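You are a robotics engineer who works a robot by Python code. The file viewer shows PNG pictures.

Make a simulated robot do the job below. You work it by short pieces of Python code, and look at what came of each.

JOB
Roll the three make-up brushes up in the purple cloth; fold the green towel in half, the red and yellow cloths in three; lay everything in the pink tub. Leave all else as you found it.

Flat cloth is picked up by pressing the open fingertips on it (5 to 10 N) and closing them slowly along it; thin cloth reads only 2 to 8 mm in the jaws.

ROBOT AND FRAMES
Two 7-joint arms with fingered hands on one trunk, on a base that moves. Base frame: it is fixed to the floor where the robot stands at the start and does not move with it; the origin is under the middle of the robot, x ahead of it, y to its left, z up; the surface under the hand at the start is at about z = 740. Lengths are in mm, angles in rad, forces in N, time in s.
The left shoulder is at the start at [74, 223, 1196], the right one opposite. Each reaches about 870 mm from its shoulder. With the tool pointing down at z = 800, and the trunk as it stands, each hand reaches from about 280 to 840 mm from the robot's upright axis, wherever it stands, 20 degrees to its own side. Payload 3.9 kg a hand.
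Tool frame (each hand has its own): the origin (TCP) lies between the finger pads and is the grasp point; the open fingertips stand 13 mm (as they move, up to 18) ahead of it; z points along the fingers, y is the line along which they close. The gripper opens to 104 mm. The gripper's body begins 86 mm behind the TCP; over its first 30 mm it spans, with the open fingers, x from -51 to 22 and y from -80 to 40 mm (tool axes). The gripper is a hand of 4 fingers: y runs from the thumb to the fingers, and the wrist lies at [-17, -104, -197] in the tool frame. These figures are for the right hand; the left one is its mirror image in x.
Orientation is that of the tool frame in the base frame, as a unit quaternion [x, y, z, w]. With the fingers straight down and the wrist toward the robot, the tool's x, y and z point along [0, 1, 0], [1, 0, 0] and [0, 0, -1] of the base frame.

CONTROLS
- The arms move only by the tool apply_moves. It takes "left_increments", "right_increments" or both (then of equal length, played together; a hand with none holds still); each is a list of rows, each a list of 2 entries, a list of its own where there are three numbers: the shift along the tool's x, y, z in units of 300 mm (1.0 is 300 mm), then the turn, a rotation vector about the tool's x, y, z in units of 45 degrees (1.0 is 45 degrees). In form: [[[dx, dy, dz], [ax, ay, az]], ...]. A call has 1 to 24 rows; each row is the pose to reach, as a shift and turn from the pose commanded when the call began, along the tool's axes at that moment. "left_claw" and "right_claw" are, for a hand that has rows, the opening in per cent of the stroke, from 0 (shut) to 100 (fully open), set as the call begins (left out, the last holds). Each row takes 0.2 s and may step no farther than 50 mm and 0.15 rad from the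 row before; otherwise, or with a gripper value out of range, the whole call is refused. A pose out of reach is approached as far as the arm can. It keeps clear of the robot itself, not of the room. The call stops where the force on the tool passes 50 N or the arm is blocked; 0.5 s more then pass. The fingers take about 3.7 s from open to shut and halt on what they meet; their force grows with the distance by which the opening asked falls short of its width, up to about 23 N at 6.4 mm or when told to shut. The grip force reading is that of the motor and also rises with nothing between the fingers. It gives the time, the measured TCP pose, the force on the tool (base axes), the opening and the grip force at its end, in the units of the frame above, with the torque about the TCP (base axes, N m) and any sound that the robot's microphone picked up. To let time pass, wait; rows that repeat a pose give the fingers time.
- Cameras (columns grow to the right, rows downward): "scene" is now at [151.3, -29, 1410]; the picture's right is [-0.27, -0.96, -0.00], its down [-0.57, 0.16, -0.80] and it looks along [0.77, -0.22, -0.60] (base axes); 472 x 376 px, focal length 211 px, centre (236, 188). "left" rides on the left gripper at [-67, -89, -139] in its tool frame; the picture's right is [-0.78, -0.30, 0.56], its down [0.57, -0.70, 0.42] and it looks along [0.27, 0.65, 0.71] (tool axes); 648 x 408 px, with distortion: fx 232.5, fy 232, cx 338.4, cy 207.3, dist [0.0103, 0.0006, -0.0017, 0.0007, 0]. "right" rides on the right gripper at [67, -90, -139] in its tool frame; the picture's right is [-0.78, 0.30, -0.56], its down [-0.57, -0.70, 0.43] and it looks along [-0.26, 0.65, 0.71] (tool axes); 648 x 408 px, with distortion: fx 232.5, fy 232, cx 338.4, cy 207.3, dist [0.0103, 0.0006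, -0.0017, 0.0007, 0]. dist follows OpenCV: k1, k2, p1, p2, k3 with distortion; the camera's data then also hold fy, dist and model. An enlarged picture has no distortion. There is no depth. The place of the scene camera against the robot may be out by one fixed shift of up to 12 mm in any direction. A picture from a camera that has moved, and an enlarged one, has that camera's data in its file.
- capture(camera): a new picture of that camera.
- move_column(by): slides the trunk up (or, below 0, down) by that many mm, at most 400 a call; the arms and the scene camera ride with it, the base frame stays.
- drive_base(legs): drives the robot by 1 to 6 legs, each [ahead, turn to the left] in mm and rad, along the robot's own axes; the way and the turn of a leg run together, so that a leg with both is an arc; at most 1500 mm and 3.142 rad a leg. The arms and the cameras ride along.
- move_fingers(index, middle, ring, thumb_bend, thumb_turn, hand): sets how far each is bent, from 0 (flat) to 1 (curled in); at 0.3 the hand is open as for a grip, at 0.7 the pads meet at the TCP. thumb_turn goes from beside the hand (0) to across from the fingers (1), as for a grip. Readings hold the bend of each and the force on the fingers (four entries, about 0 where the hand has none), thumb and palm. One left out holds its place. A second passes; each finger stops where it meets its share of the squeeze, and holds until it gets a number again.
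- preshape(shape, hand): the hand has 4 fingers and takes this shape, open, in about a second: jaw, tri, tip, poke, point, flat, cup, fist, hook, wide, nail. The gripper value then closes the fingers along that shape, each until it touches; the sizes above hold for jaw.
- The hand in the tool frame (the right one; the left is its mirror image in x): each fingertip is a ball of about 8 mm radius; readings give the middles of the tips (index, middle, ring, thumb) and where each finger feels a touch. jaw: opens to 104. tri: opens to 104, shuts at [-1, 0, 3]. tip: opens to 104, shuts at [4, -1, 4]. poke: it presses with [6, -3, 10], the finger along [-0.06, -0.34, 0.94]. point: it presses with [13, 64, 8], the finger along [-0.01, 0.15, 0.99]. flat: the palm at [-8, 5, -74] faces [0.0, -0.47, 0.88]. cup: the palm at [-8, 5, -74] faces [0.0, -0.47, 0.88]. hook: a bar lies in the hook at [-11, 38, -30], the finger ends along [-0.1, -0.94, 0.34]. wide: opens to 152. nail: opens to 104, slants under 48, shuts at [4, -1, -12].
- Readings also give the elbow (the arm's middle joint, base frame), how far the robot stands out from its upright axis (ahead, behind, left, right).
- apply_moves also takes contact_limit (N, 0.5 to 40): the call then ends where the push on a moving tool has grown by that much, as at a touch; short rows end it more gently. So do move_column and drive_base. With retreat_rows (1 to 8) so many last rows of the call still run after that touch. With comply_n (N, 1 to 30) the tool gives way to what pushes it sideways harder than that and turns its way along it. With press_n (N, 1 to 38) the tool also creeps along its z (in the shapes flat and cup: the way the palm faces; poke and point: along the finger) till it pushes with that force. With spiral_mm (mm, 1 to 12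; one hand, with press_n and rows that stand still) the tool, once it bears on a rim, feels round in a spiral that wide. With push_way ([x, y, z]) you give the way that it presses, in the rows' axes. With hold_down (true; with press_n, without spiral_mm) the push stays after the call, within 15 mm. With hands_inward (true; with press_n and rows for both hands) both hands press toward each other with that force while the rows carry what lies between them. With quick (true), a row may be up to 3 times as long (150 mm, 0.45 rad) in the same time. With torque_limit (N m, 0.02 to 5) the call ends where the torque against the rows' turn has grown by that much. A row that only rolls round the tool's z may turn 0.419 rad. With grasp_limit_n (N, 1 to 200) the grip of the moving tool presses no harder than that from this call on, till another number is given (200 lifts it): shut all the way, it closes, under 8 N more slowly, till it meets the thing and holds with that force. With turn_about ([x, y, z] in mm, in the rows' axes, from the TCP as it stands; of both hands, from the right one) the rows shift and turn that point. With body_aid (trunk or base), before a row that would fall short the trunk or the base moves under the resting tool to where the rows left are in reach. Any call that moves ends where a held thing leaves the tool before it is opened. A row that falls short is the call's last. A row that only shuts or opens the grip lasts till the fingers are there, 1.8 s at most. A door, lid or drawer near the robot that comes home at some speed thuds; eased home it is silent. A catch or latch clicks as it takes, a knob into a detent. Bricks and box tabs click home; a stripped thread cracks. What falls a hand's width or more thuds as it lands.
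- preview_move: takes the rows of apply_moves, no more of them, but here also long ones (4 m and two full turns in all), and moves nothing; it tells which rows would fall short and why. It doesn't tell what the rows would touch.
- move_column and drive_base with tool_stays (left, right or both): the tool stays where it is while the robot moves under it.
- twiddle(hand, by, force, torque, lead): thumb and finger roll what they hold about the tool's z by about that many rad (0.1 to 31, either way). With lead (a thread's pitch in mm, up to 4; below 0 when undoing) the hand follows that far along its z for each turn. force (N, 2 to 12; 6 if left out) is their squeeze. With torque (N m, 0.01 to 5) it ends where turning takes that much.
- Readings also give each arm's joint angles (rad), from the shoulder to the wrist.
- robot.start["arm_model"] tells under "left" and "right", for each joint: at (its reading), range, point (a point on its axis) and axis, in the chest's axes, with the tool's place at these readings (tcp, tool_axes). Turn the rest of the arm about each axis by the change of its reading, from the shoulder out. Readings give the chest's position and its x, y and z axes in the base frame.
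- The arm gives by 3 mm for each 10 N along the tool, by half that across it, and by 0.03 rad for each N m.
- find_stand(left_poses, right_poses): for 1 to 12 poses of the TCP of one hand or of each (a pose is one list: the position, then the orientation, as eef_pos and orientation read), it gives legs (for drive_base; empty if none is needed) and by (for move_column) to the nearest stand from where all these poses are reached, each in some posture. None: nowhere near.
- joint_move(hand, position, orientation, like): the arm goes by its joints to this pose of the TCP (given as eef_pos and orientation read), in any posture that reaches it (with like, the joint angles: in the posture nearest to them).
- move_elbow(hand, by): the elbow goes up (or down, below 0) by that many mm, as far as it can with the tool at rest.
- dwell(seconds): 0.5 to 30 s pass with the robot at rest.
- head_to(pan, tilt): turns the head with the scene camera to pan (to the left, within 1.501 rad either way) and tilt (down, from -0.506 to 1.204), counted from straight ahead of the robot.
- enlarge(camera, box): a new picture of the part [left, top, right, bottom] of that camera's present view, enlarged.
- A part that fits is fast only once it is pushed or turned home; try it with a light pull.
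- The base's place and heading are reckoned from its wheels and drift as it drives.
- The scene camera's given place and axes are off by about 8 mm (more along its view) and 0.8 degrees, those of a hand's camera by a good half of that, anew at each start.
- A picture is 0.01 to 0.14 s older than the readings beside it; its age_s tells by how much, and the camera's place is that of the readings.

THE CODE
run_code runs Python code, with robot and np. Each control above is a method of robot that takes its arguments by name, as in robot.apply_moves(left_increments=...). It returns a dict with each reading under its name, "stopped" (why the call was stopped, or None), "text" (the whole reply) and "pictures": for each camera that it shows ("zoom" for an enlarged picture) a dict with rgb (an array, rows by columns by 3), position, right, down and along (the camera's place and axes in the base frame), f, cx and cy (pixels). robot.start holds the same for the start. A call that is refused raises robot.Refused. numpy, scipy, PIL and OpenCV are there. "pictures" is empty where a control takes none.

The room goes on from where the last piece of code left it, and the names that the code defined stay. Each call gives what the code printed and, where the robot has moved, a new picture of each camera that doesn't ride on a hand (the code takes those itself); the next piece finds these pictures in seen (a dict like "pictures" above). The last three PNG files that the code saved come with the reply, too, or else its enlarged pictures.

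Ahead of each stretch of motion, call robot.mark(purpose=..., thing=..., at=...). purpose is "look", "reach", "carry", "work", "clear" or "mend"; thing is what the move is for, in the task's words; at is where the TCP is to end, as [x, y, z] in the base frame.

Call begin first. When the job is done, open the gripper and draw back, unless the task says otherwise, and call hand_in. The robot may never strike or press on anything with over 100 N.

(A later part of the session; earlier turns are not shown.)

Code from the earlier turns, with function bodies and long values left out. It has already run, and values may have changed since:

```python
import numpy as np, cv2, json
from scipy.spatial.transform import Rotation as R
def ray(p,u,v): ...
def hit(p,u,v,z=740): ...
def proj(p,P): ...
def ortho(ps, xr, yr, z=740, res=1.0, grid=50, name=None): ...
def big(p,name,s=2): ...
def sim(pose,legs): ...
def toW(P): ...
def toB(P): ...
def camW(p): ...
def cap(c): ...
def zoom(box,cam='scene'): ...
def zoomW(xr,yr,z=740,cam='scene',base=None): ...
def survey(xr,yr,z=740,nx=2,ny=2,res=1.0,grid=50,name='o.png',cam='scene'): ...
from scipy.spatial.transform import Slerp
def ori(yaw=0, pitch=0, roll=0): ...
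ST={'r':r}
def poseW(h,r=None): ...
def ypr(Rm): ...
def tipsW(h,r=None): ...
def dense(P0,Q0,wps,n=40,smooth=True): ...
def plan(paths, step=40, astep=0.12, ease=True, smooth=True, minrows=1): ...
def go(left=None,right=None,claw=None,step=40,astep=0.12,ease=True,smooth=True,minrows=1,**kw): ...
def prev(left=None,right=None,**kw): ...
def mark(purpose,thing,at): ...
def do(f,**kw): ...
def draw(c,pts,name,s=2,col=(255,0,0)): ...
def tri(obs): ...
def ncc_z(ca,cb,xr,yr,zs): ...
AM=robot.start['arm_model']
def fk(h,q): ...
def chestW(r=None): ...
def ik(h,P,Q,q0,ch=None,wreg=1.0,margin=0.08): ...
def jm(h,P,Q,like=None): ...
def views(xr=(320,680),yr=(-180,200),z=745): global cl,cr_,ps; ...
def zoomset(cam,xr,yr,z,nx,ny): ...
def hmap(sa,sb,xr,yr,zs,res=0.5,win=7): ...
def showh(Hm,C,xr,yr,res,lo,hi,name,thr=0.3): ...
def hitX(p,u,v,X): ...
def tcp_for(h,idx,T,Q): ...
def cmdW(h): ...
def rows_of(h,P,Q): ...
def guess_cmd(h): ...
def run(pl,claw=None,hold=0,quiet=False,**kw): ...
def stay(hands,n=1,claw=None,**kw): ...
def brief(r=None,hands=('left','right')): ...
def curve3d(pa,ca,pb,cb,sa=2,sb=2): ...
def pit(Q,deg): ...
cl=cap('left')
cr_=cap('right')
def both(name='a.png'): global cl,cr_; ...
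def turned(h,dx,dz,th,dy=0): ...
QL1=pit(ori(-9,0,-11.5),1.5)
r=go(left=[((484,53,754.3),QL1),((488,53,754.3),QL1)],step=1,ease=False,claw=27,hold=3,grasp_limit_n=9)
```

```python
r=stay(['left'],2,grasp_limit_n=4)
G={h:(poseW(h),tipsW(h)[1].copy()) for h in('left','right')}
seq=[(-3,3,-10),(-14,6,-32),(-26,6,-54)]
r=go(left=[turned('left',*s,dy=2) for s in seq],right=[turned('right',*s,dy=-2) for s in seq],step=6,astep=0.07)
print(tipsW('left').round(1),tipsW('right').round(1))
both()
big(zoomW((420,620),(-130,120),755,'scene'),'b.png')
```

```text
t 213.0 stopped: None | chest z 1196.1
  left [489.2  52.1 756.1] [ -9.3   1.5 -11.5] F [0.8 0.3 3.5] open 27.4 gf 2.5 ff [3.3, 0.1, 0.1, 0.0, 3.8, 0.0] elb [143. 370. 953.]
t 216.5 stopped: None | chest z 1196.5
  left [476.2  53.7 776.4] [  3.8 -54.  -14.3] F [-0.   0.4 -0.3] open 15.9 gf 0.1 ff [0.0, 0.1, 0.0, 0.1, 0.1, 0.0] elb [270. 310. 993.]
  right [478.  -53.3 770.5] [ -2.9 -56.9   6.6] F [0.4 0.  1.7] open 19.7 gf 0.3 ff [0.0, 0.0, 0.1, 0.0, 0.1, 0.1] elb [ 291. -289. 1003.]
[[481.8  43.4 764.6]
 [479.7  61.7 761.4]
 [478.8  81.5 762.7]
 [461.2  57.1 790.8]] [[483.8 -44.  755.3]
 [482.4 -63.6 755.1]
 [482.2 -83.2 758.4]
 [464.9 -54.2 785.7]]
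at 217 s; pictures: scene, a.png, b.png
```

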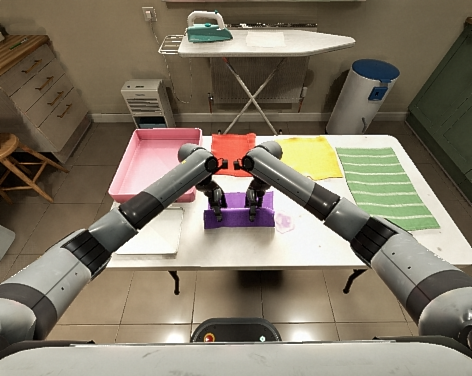

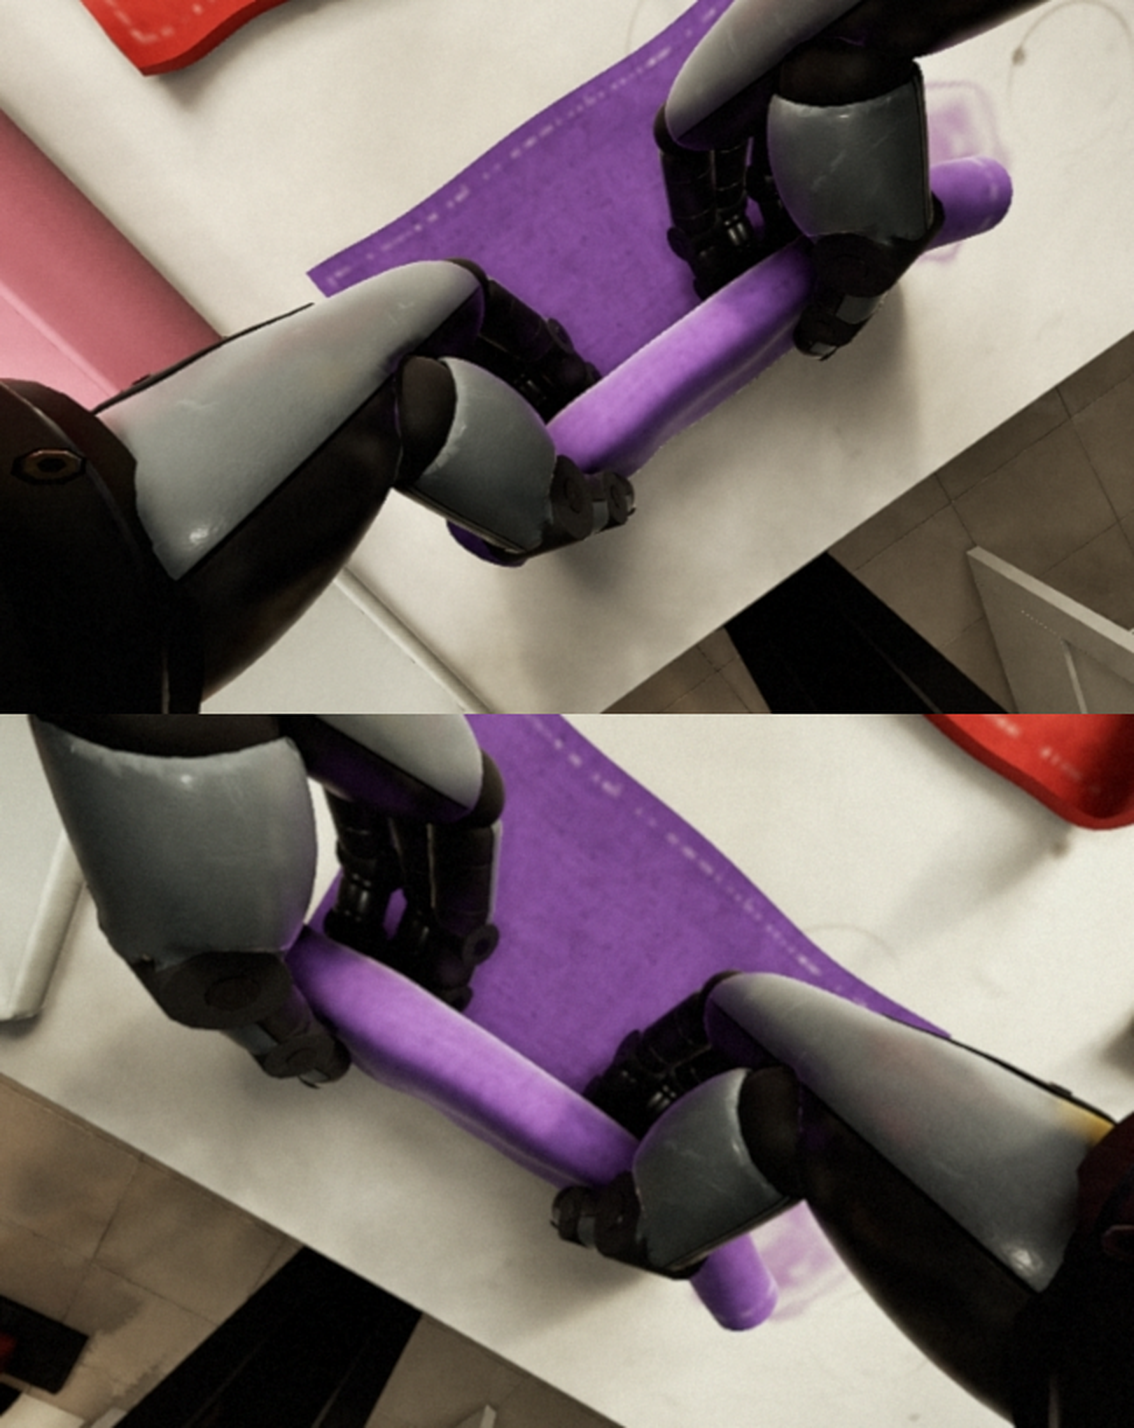

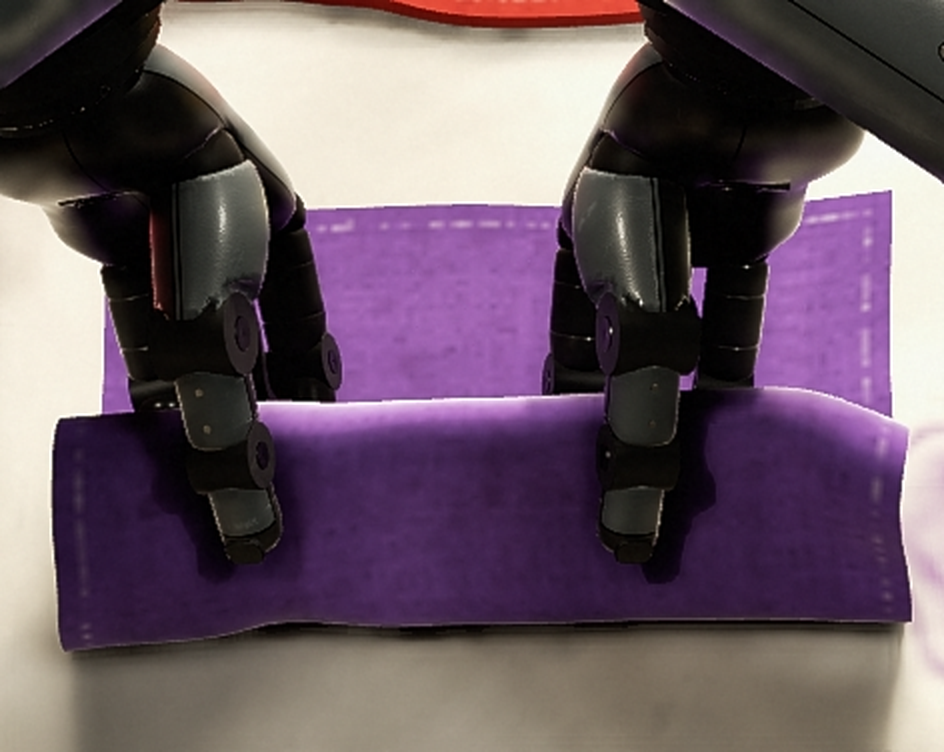

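```python
big(zoom([500,60,620,170],'left'),'a.png')
big(zoom([370,280,480,375],'right'),'b.png')
big(zoom([280,110,480,290],'left'),'c.png')
print(cl['position'],cr_['position'])
```

```text
[538.09053081  30.50705908 942.6       ] [548.04616904  -8.8885659  928.6       ]
at 217 s; pictures: a.png, b.png, c.png
```

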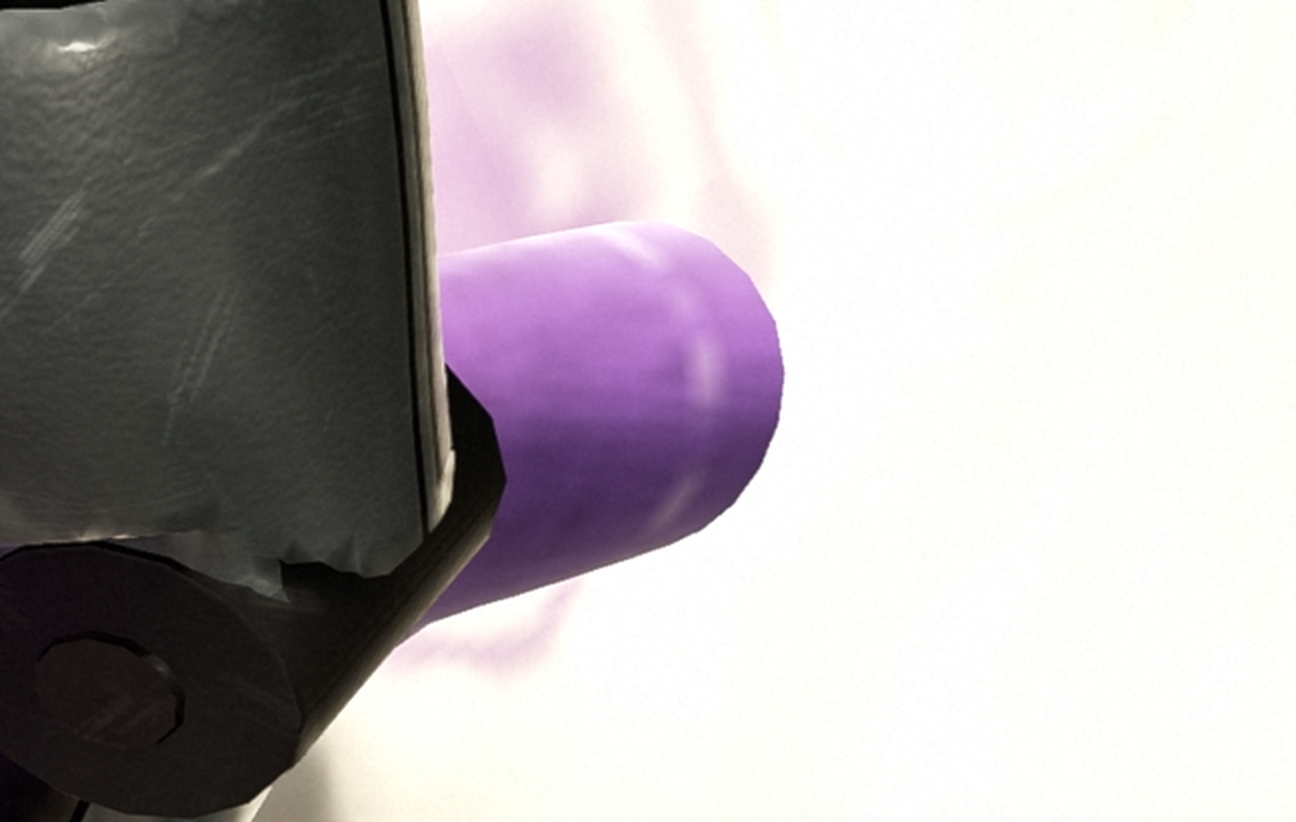

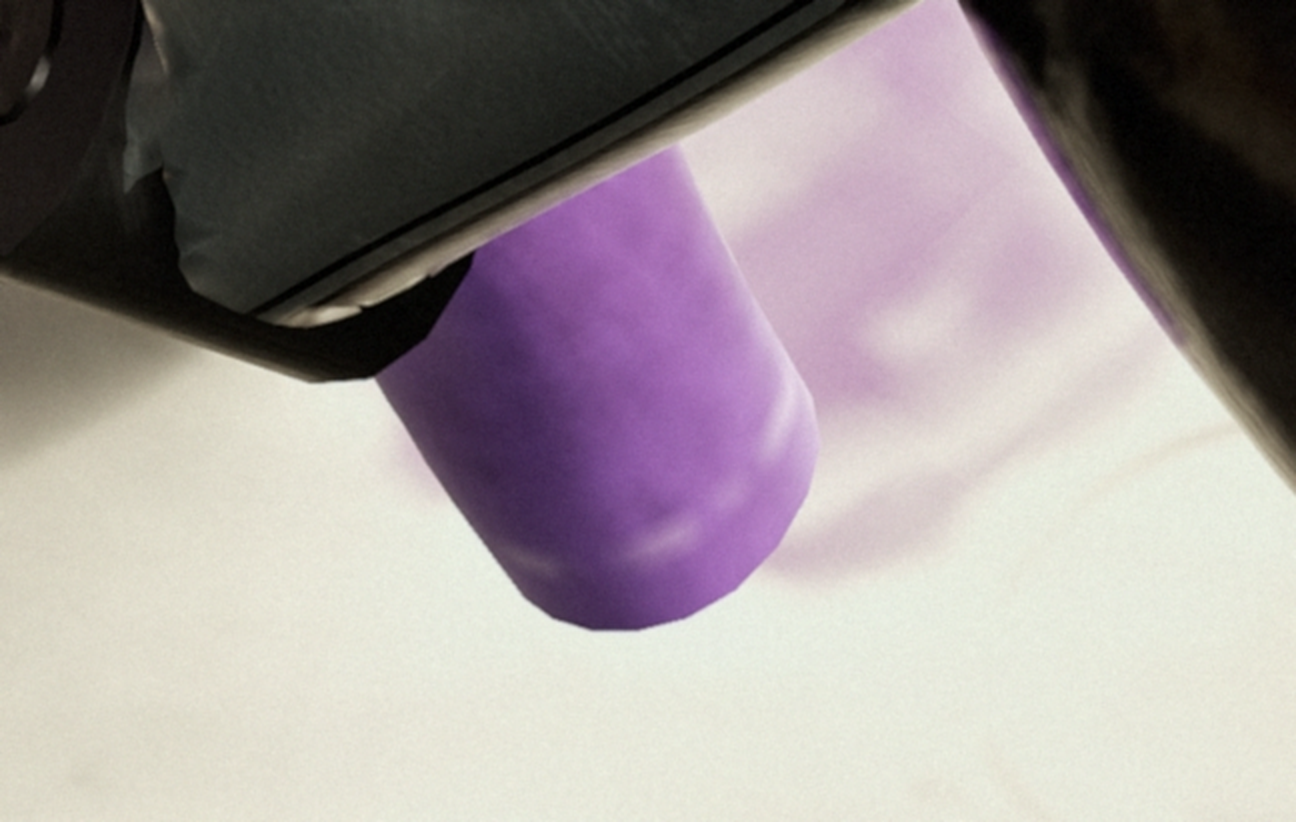

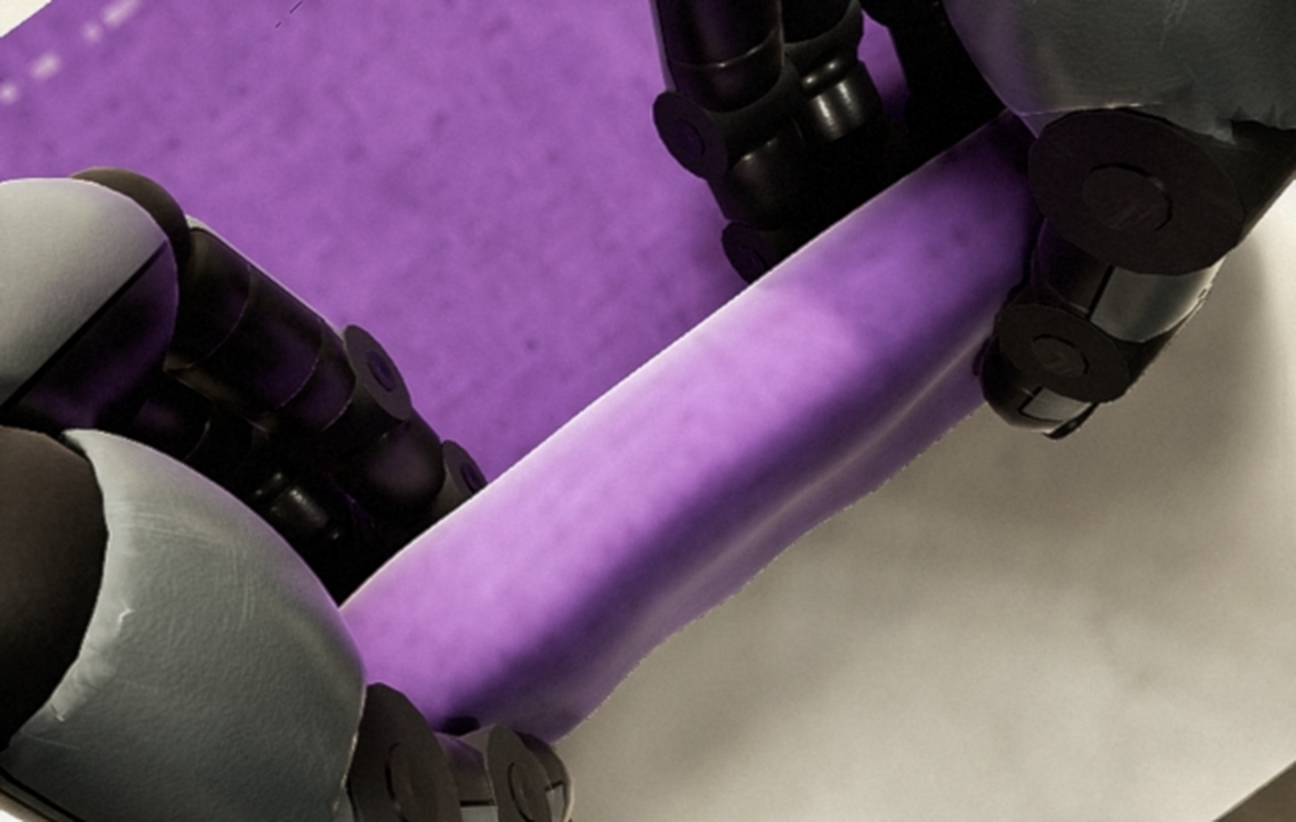

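```python
zl=zoom([280,110,480,290],'left'); zs_=zoomW((420,620),(-130,120),755,'scene')
def line(p,uv,dx=0):
    a=hit(p,uv[0]/2,uv[1]/2,745);b=hit(p,uv[0]/2,uv[1]/2,795); return (round(a[0]+dx),round(a[1])),(round(b[0]+dx),round(b[1]))
for nm,uv in [('front',(600,400)),('ridge rear',(700,520)),('groove',(760,530)),('rear',(745,580))]: print('hand',nm,line(zl,uv))
for nm,uv in [('top front',(450,398)),('rear bottom',(450,624))]: print('scene',nm,line(zs_,uv,12))
print('far hem',hit(zs_,225,206/2,742))
print(proj(zs_,tipsW('left')[3])*2,proj(zs_,tipsW('right')[3])*2)
```

```text
hand front ((489, 6), (502, 12))
hand ridge rear ((458, 3), (478, 10))
hand groove ((449, -5), (471, 4))
hand rear ((442, 3), (466, 10))
scene top front ((522, 0), (493, 0))
scene rear bottom ((450, 0), (427, 0))
far hem [5.79266745e+02 2.65357377e-01 7.42000000e+02]
[235.37802506 469.34764529] [654.26546035 467.08462895]
at 217 s; pictures: 437_zoom.png, 439_zoom.png
```

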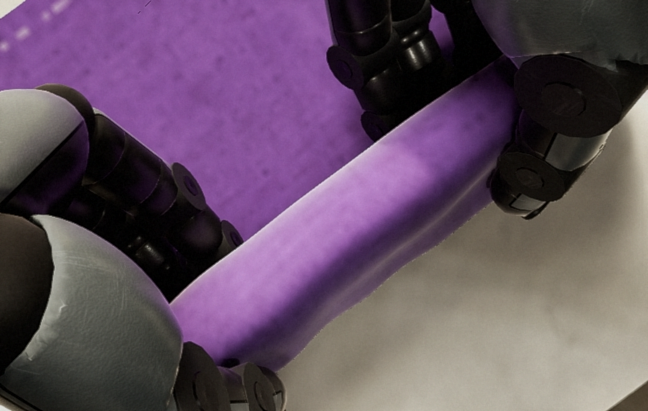

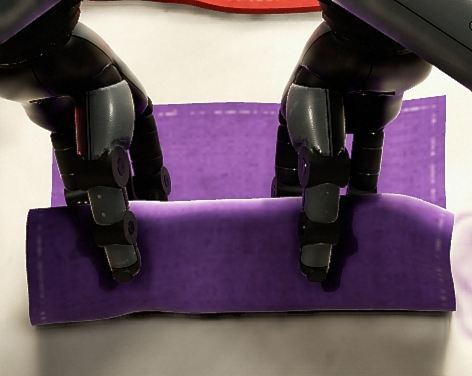

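```python
def tips_model(h,o):
    s=-1 if h=='left' else 1
    return np.array([s*-10.7,o/2+8,4.2]),np.array([0,-o/2-8,2.2])
pl={}
for h,Q0 in(('left',ori(-9,0,-11.5)),('right',ori(4,0,7))):
    T=tipsW(h); o0=np.linalg.norm((T[1]-T[3])[[0,2]])-16; Ps=[];Qs=[]
    for i in range(1,11):
        o=min(64,o0+28*(0.2*i-0.05)); u=min(1,i/8)
        zt=T[3][2]+(775-T[3][2])*u; zf=T[1][2]+(754.5-T[1][2])*min(1,i/3)
        f,t=tips_model(h,o)
        ths=np.linspace(-60,5,261); dz=[(pit(Q0,a).apply(t-f))[2] for a in ths]; a=ths[np.argmin(np.abs(np.array(dz)-(zt-zf)))]
        Q=pit(Q0,a); Ps.append(np.array([T[3][0]+2*u,T[3][1],zt])-Q.apply(t)); Qs.append(Q)
    Qs=R.concatenate(Qs); pl[h]=(np.array(Ps),Qs)
    print(h,np.array(Ps).round()[[0,2,4,7,9]].tolist(),[ypr(q)[1] for q in Qs],np.r_[(poseW(h)[1].inv()*Qs[0]).magnitude(),(Qs[:-1].inv()*Qs[1:]).magnitude()].round(2))
```

```text
left [[477.0, 55.0, 778.0], [484.0, 54.0, 774.0], [492.0, 53.0, 772.0], [501.0, 51.0, 769.0], [502.0, 51.0, 769.0]] [np.float64(-42.8), np.float64(-36.9), np.float64(-32.5), np.float64(-26.3), np.float64(-21.6), np.float64(-18.1), np.float64(-15.0), np.float64(-12.2), np.float64(-11.9), np.float64(-11.9)] [0.19 0.1  0.07 0.1  0.08 0.06 0.05 0.05 0.   0.  ]
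right [[481.0, -53.0, 773.0], [489.0, -53.0, 772.0], [496.0, -52.0, 771.0], [506.0, -52.0, 769.0], [506.0, -52.0, 768.0]] [np.float64(-42.9), np.float64(-34.3), np.float64(-28.5), np.float64(-23.9), np.float64(-20.2), np.float64(-17.4), np.float64(-14.9), np.float64(-12.6), np.float64(-12.6), np.float64(-12.6)] [0.24 0.15 0.1  0.08 0.07 0.05 0.04 0.04 0.   0.  ]
at 217 s; pictures: none, as the robot has not moved
```

```python
for h in pl:
    P,Q=pl[h]; P0,Q0=poseW(h); Qm=Slerp([0,1],R.concatenate([Q0,Q[0]]))(0.5)
    Q12=Slerp([0,1],R.concatenate([Q[1],Q[2]]))(0.0)
    P=np.vstack([(P0+P[0])/2+[0,0,1],P+np.array([[0,0,2]]*3+[[0,0,1]]*2+[[0,0,0]]*5)]); Q=R.concatenate([Qm,Q])
    qq=[Q0]+list(Q)
    for i in range(1,len(qq)):
        d=(qq[i-1].inv()*qq[i]).as_rotvec(); n=np.linalg.norm(d)
        if n>0.14: qq[i]=qq[i-1]*R.from_rotvec(d*0.14/n)
    pl[h]=(P,R.concatenate(qq[1:]))
mark('work','roll the brushes in the purple cloth',(502,51,769))
r=run(pl,claw=64)
print(tipsW('left').round(1),tipsW('right').round(1))
both()
big(zoomW((420,620),(-130,120),755,'scene'),'b.png')
```

```text
t 219.2 stopped: None | chest z 1197.0
  left [502.1  51.1 768.4] [ -6.4 -11.9 -13.4] F [-0.3  0.4  0.2] open 66.5 gf 0.0 ff [0.1, 0.0, 0.1, 0.0, 0.1, 0.1] elb [194. 364. 970.]
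  right [506.3 -52.5 768. ] [  2.8 -12.6   7.5] F [-0.2  0.1  0.8] open 61.8 gf 0.0 ff [0.0, 0.0, 0.0, 0.1, 0.0, 0.0] elb [ 216. -360.  980.]
[[538.   34.9 758.7]
 [541.2  55.1 753.4]
 [544.2  76.9 752.4]
 [462.   57.3 774. ]] [[543.1 -38.6 757.5]
 [544.4 -59.5 754.1]
 [547.  -82.3 754.9]
 [465.6 -55.4 774.6]]
at 219 s; pictures: scene, a.png, b.png
```

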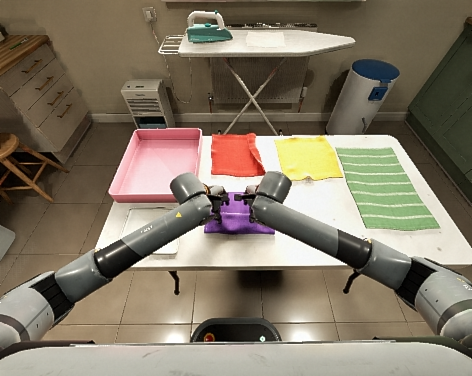

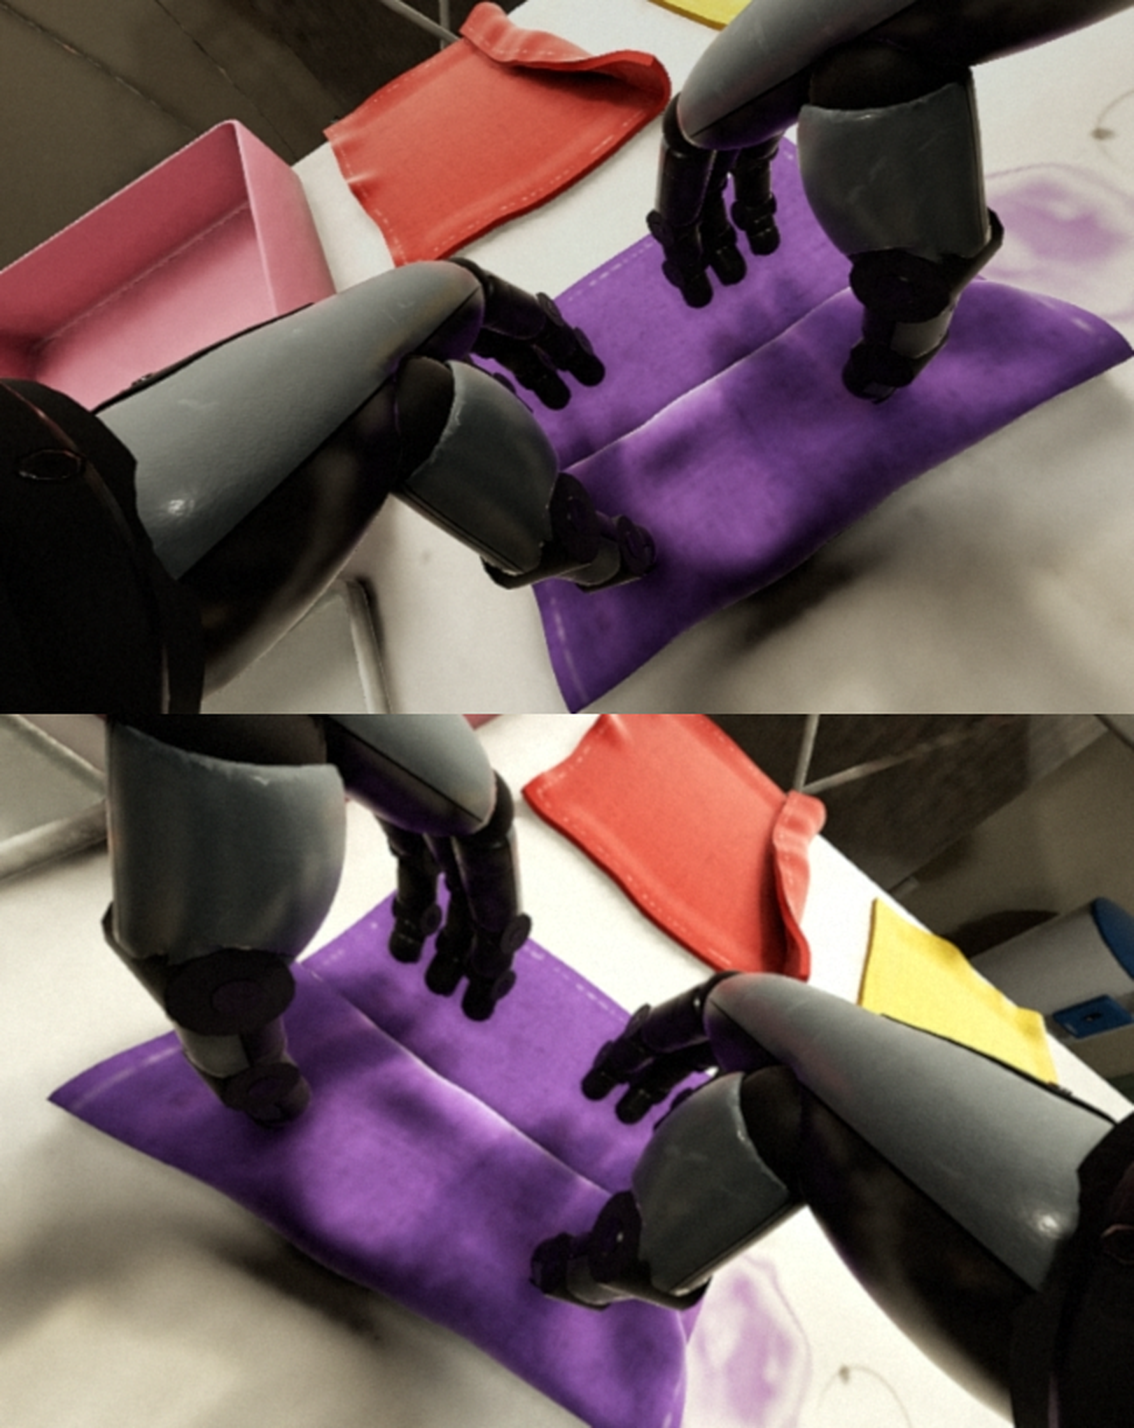

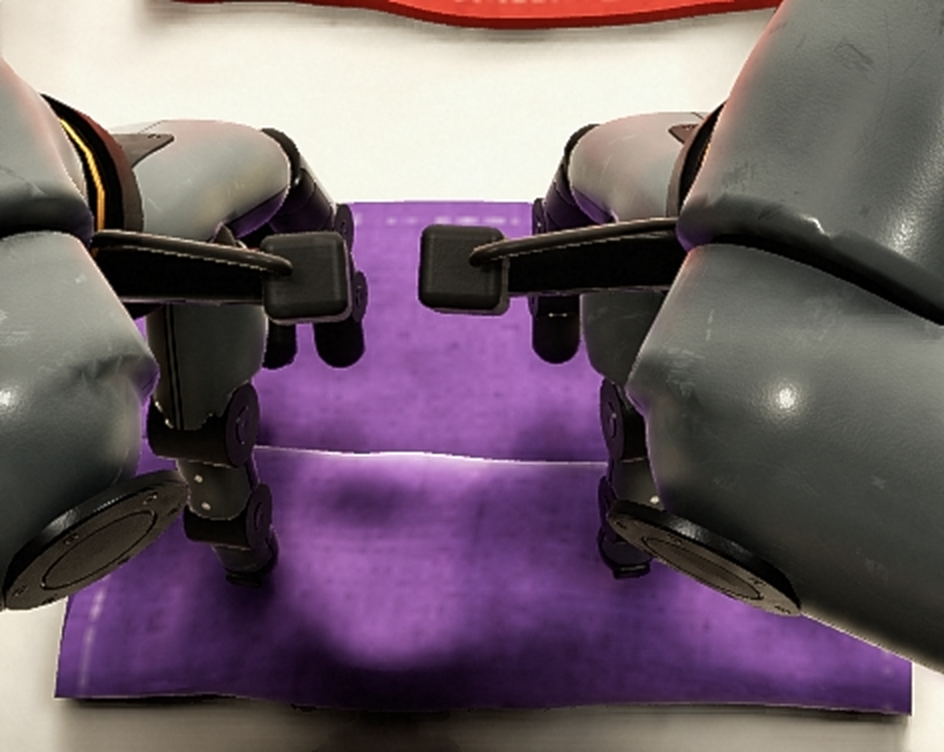

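```python
mark('look','ends of the roll in the purple cloth',(525,-165,790))
QRl=ori(85,42,0)
q=np.array(ST['r']['right_joint angles'])
for P,Q in [((510,-75,805),ori(15,-5,7)),((520,-130,810),ori(50,15,3)),((525,-165,790),QRl)]:
    q,e,pts=ik('right',P,Q,q); print(q.round(2),round(e,1),pts[3].round(),pts[5].round())
prev(right=[((510,-75,805),ori(15,-5,7)),((520,-130,810),ori(50,15,3)),((525,-165,790),QRl)])
r=go(left=[((503,58,800),ori(-8,-8,-10)),((500,85,822),ori(-8,-5,-8)),((500,100,830),ori(-8,-5,-8))],right=[((510,-75,805),ori(15,-5,7)),((520,-130,810),ori(50,15,3)),((525,-165,795),QRl)],step=25,astep=0.13,claw=30)
cr_=cap('right');big(cr_,'a.png')
big(zoomW((425,520),(-135,-100),752,'right'),'b.png')
xr,yr=(400,630),(-150,140)
sa=zoomset('left',xr,yr,750,2,2);A=ortho(sa,xr,yr,z=752,res=0.3,grid=20,name='c.png')
```

```text
[ 0.4   0.78 -0.91  2.03  0.42 -1.12  0.92] 0.0 [ 204. -399. 1003.] [ 437. -138. 1006.]
[ 0.6   1.25 -1.25  2.02  0.73 -0.21  0.42] 0.0 [ 204. -474. 1120.] [ 442. -263.  972.]
[ 0.84  1.01 -1.71  1.17  0.27  1.14  0.66] 0.0 [ 267. -425. 1097.] [ 524. -375.  866.]
every row is in reach
right fingertips at the last pose, as now bent (base frame): [[1015.0, -257.0, 813.0], [1012.0, -278.0, 814.0], [1004.0, -299.0, 817.0], [954.0, -255.0, 760.0]]
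t 223.3 stopped: None | chest z 1196.1
  left [500.  100.3 831.2] [-7.7 -4.7 -7.7] F [0.1 0.4 0.1] open 28.5 gf 0.0 ff [0.1, 0.0, 0.0, 0.0, 0.0, 0.0] elb [178. 406. 992.]
  right [ 524.7 -164.4  795.6] [84.9 42.2 -0.1] F [0.2 0.1 0.5] open 30.4 gf 0.0 ff [0.0, 0.0, 0.1, 0.0, 0.0, 0.0] elb [ 192. -392.  989.]
at 223 s; pictures: scene, a.png, b.png, c.png
```

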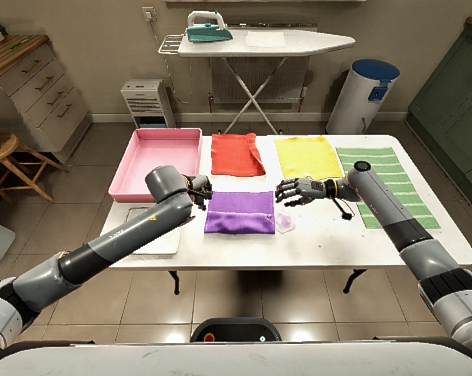

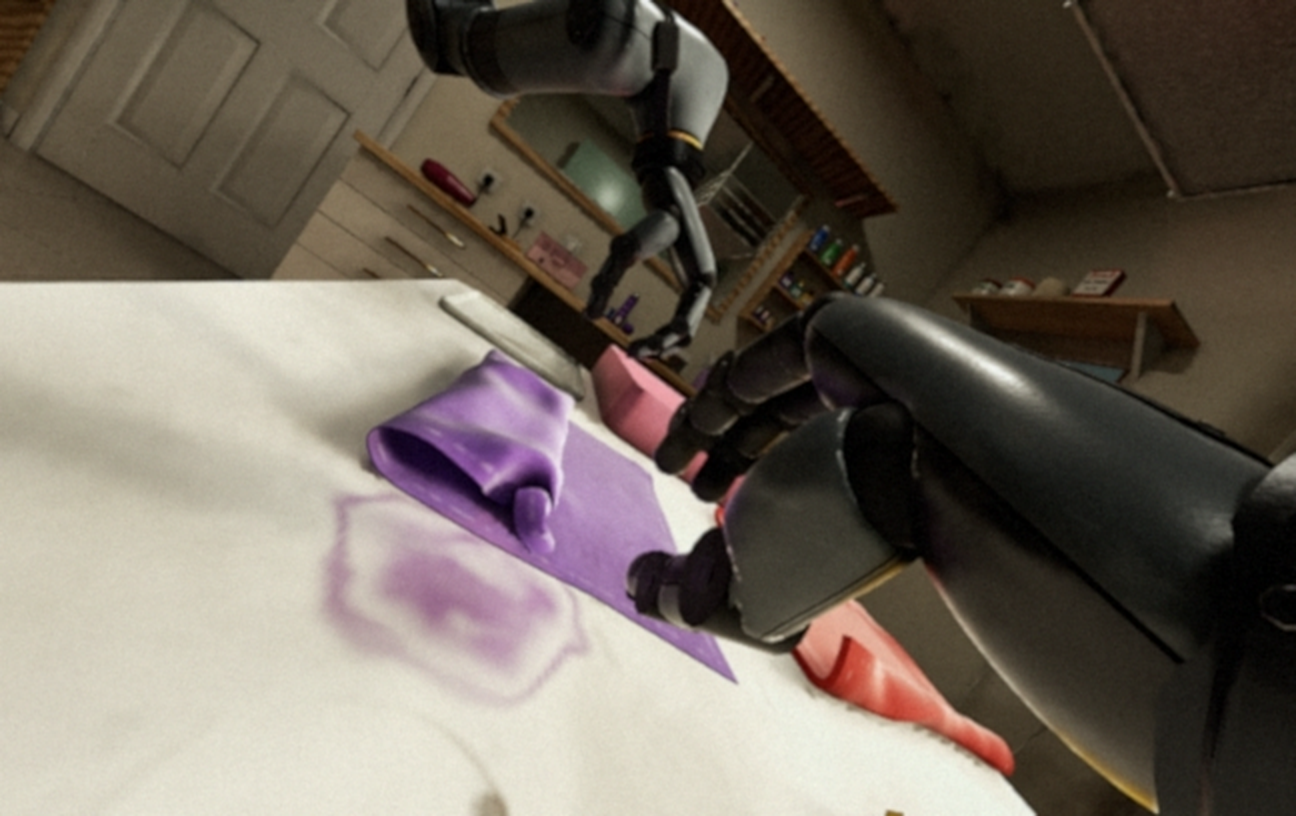

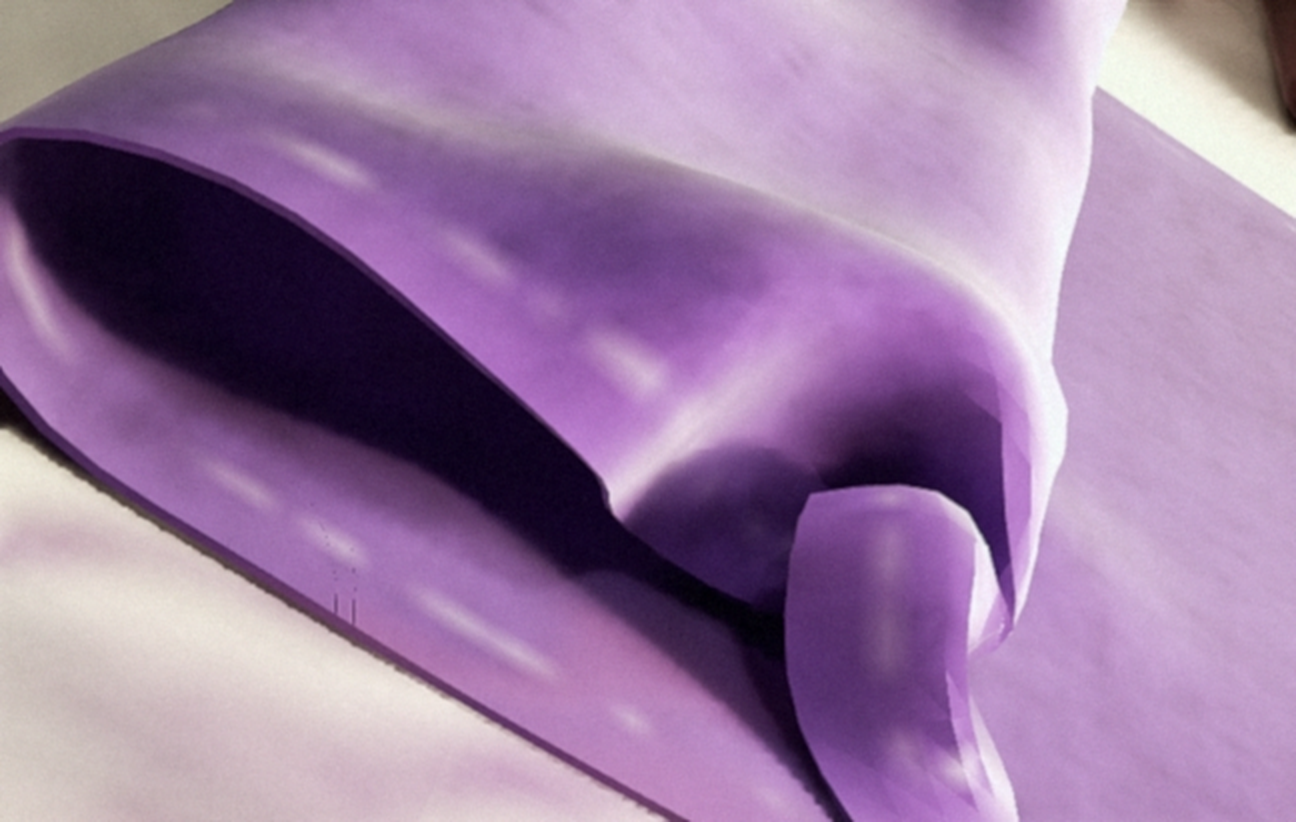

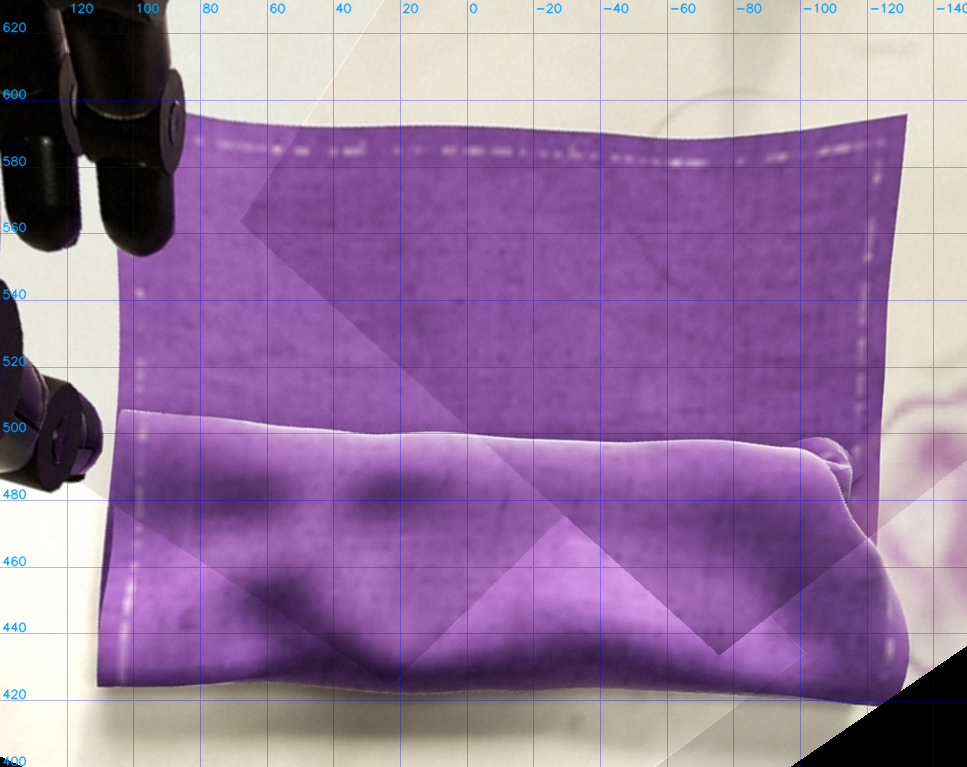

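```python
import inspect
brief()
views()
```

```text
t 223.3 stopped: None | chest z 1196.1
  left [500.  100.3 831.2] [-7.7 -4.7 -7.7] F [0.1 0.4 0.1] open 28.5 gf 0.0 ff [0.1, 0.0, 0.0, 0.0, 0.0, 0.0] elb [178. 406. 992.]
  right [ 524.7 -164.4  795.6] [84.9 42.2 -0.1] F [0.2 0.1 0.5] open 30.4 gf 0.0 ff [0.0, 0.0, 0.1, 0.0, 0.0, 0.0] elb [ 192. -392.  989.]
at 223 s; pictures: a.png, o.png
```

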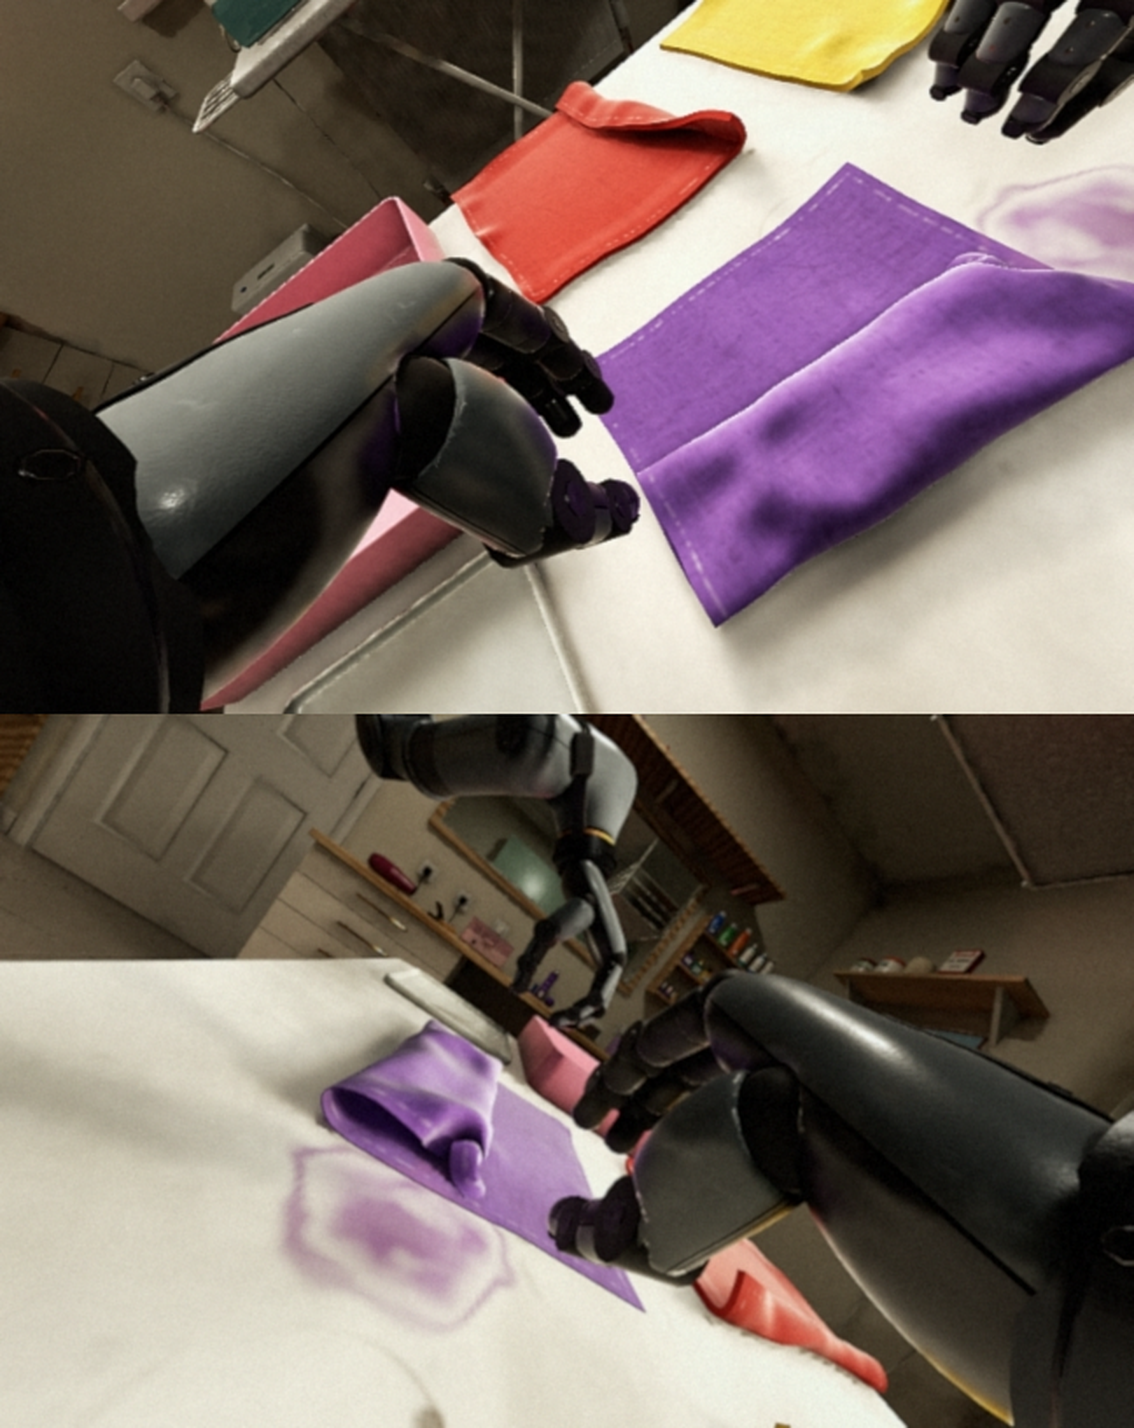

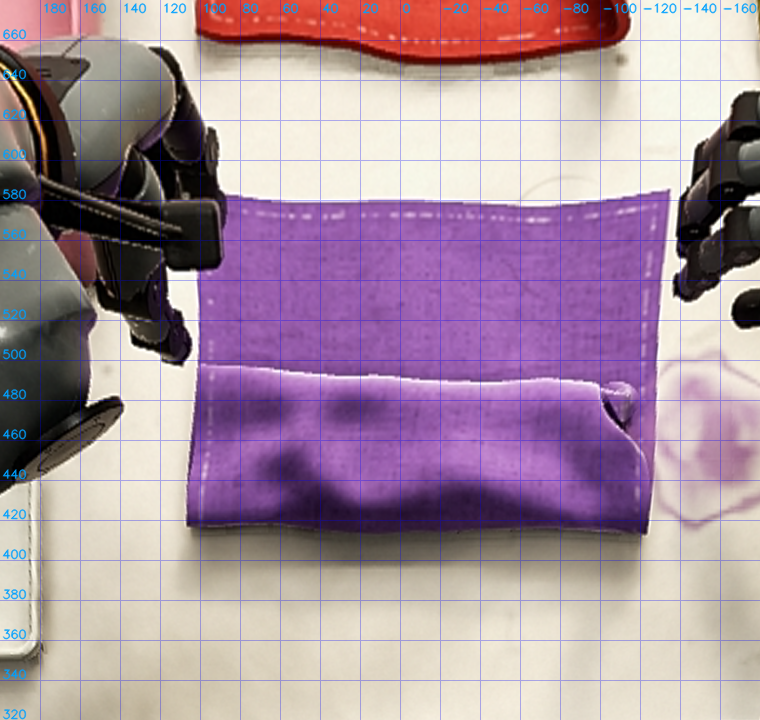

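```python
r=ST['r']; print([k for k in r.keys()])
zoomW((400,620),(-150,130),745,'left')
```

```text
['stopped', 'text', 't', 'left_eef_pos', 'left_orientation', 'left_ft_force', 'left_ft_torque', 'left_opening', 'left_grasp_force', 'left_shape', 'left_bend', 'left_finger forces', 'left_fingertips', 'left_joint angles', 'left_elbow', 'right_eef_pos', 'right_orientation', 'right_ft_force', 'right_ft_torque', 'right_opening', 'right_grasp_force', 'right_shape', 'right_bend', 'right_finger forces', 'right_fingertips', 'right_joint angles', 'right_elbow', "left joints allow a turn about the tool's z of", "right joints allow a turn about the tool's z of", 'trunk travel left (down, up)', 'robot x, y, heading', 'stands out', 'chest position', 'chest axes', 'head pan, tilt', 'pictures']
at 223 s; pictures: 462_zoom.png
```

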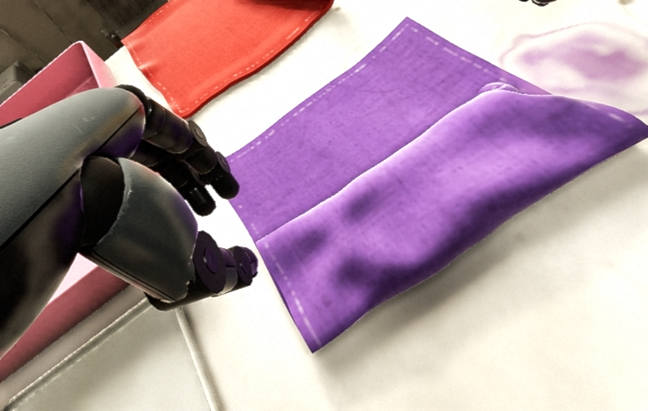

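```python
q=np.array(ST['r']['right_joint angles']); print(q.round(2), np.array(AM['right']['range']).round(2).tolist())
tipF=np.array([-11,105,-19.])
for yaw in (0,8,15):
  for pt in (26,18):
    Q=ori(yaw,pt,0); q0=q.copy()
    for X in (490,580,670):
        P=np.array([X,-20,770.])-Q.apply(tipF)
        q0,e,pts=ik('right',P,Q,q0)
        print(yaw,pt,X,P.round(),'err',round(e,1),q0.round(2),'elb',pts[3].round(),'wr',pts[-1].round(),'cam',(P+Q.apply([67,-90,-139])).round())
print(ST['r']['stands out'],ST['r']['trunk travel left (down, up)'])
```

```text
[ 0.31  0.69 -0.3   1.3   2.15 -1.32 -1.64] [[-1.15, 2.97], [-0.4, 2.57], [-2.57, 2.57], [0.03, 2.51], [-2.86, 2.86], [-2.01, 2.01], [-3.0, 3.0]]
0 26 490 [404.  -9. 707.] err 0.0 [-0.59 -0.   -0.58  1.97  2.17  0.51 -2.32] elb [ -67. -195.  941.] wr [273. -26. 813.] cam [262.  58. 792.]
0 26 580 [494.  -9. 707.] err 0.0 [-0.29 -0.03 -0.47  1.79  2.36  0.57 -2.41] elb [  17. -199.  912.] wr [363. -26. 813.] cam [352.  58. 792.]
0 26 670 [584.  -9. 707.] err 0.0 [ 0.01 -0.05 -0.36  1.53  2.47  0.58 -2.42] elb [ 105. -196.  908.] wr [453. -26. 813.] cam [442.  58. 792.]
0 18 490 [396.  -9. 719.] err 0.0 [-0.48  0.12 -0.63  2.05  2.43  0.77 -2.43] elb [ -43. -232.  929.] wr [281. -26. 843.] cam [267.  58. 824.]
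0 18 580 [486.  -9. 719.] err 0.0 [-0.21  0.06 -0.51  1.85  2.59  0.81 -2.5 ] elb [  39. -224.  908.] wr [371. -26. 843.] cam [357.  58. 824.]
0 18 670 [576.  -9. 719.] err 0.0 [ 0.07  0.02 -0.39  1.59  2.69  0.79 -2.53] elb [ 123. -214.  909.] wr [461. -26. 843.] cam [447.  58. 824.]
8 26 490 [403. -21. 707.] err 0.0 [-0.45  0.26 -0.61  2.01  2.4   0.55 -2.32] elb [ -38. -273.  932.] wr [276. -56. 813.] cam [253.  26. 792.]
8 26 580 [493. -21. 707.] err 0.0 [-0.17  0.24 -0.55  1.82  2.59  0.59 -2.38] elb [  48. -275.  912.] wr [366. -56. 813.] cam [343.  26. 792.]
8 26 670 [583. -21. 707.] err 0.0 [ 0.1   0.21 -0.5   1.55  2.72  0.57 -2.39] elb [ 133. -266.  915.] wr [456. -56. 813.] cam [433.  26. 792.]
8 18 490 [395. -22. 719.] err 0.0 [-0.34  0.37 -0.66  2.09  2.64  0.8  -2.39] elb [  -4. -307.  929.] wr [284. -55. 843.] cam [259.  26. 824.]
8 18 580 [485. -22. 719.] err 4.0 [-0.06  0.34 -0.62  1.88  2.78  0.82 -2.39] elb [  81. -303.  917.] wr [372. -52. 841.] cam [349.  26. 824.]
8 18 670 [575. -22. 719.] err 19.5 [ 0.04  0.06 -0.38  1.59  2.78  0.69 -2.66] elb [ 116. -227.  908.] wr [456. -40. 836.] cam [439.  26. 824.]
15 26 490 [404. -32. 707.] err 0.0 [-0.33  0.46 -0.66  2.03  2.56  0.55 -2.28] elb [  -2. -333.  938.] wr [282. -82. 813.] cam [250.  -4. 792.]
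15 26 580 [494. -32. 707.] err 0.0 [-0.05  0.45 -0.64  1.83  2.75  0.56 -2.32] elb [  83. -331.  927.] wr [372. -82. 813.] cam [340.  -4. 792.]
15 26 670 [584. -32. 707.] err 2.8 [ 0.54  0.63 -1.09  1.58  2.78  0.71 -1.73] elb [ 244. -355.  995.] wr [460. -82. 811.] cam [430.  -4. 792.]
15 18 490 [396. -34. 719.] err 0.0 [-0.17  0.6  -0.75  2.1   2.78  0.79 -2.29] elb [  46. -369.  947.] wr [290. -80. 843.] cam [255.  -2. 824.]
15 18 580 [486. -34. 719.] err 23.0 [ 0.21  0.65 -0.93  1.9   2.78  0.85 -1.99] elb [ 156. -375.  962.] wr [365. -74. 828.] cam [345.  -2. 824.]
15 18 670 [576. -34. 719.] err 43.1 [ 0.33  0.51 -0.85  1.62  2.78  0.72 -2.03] elb [ 193. -337.  955.] wr [445. -68. 814.] cam [435.  -2. 824.]
[560.0, 240.0, 480.0, 470.0] [-649.0, 291.0]
at 223 s; pictures: none, as the robot has not moved
```

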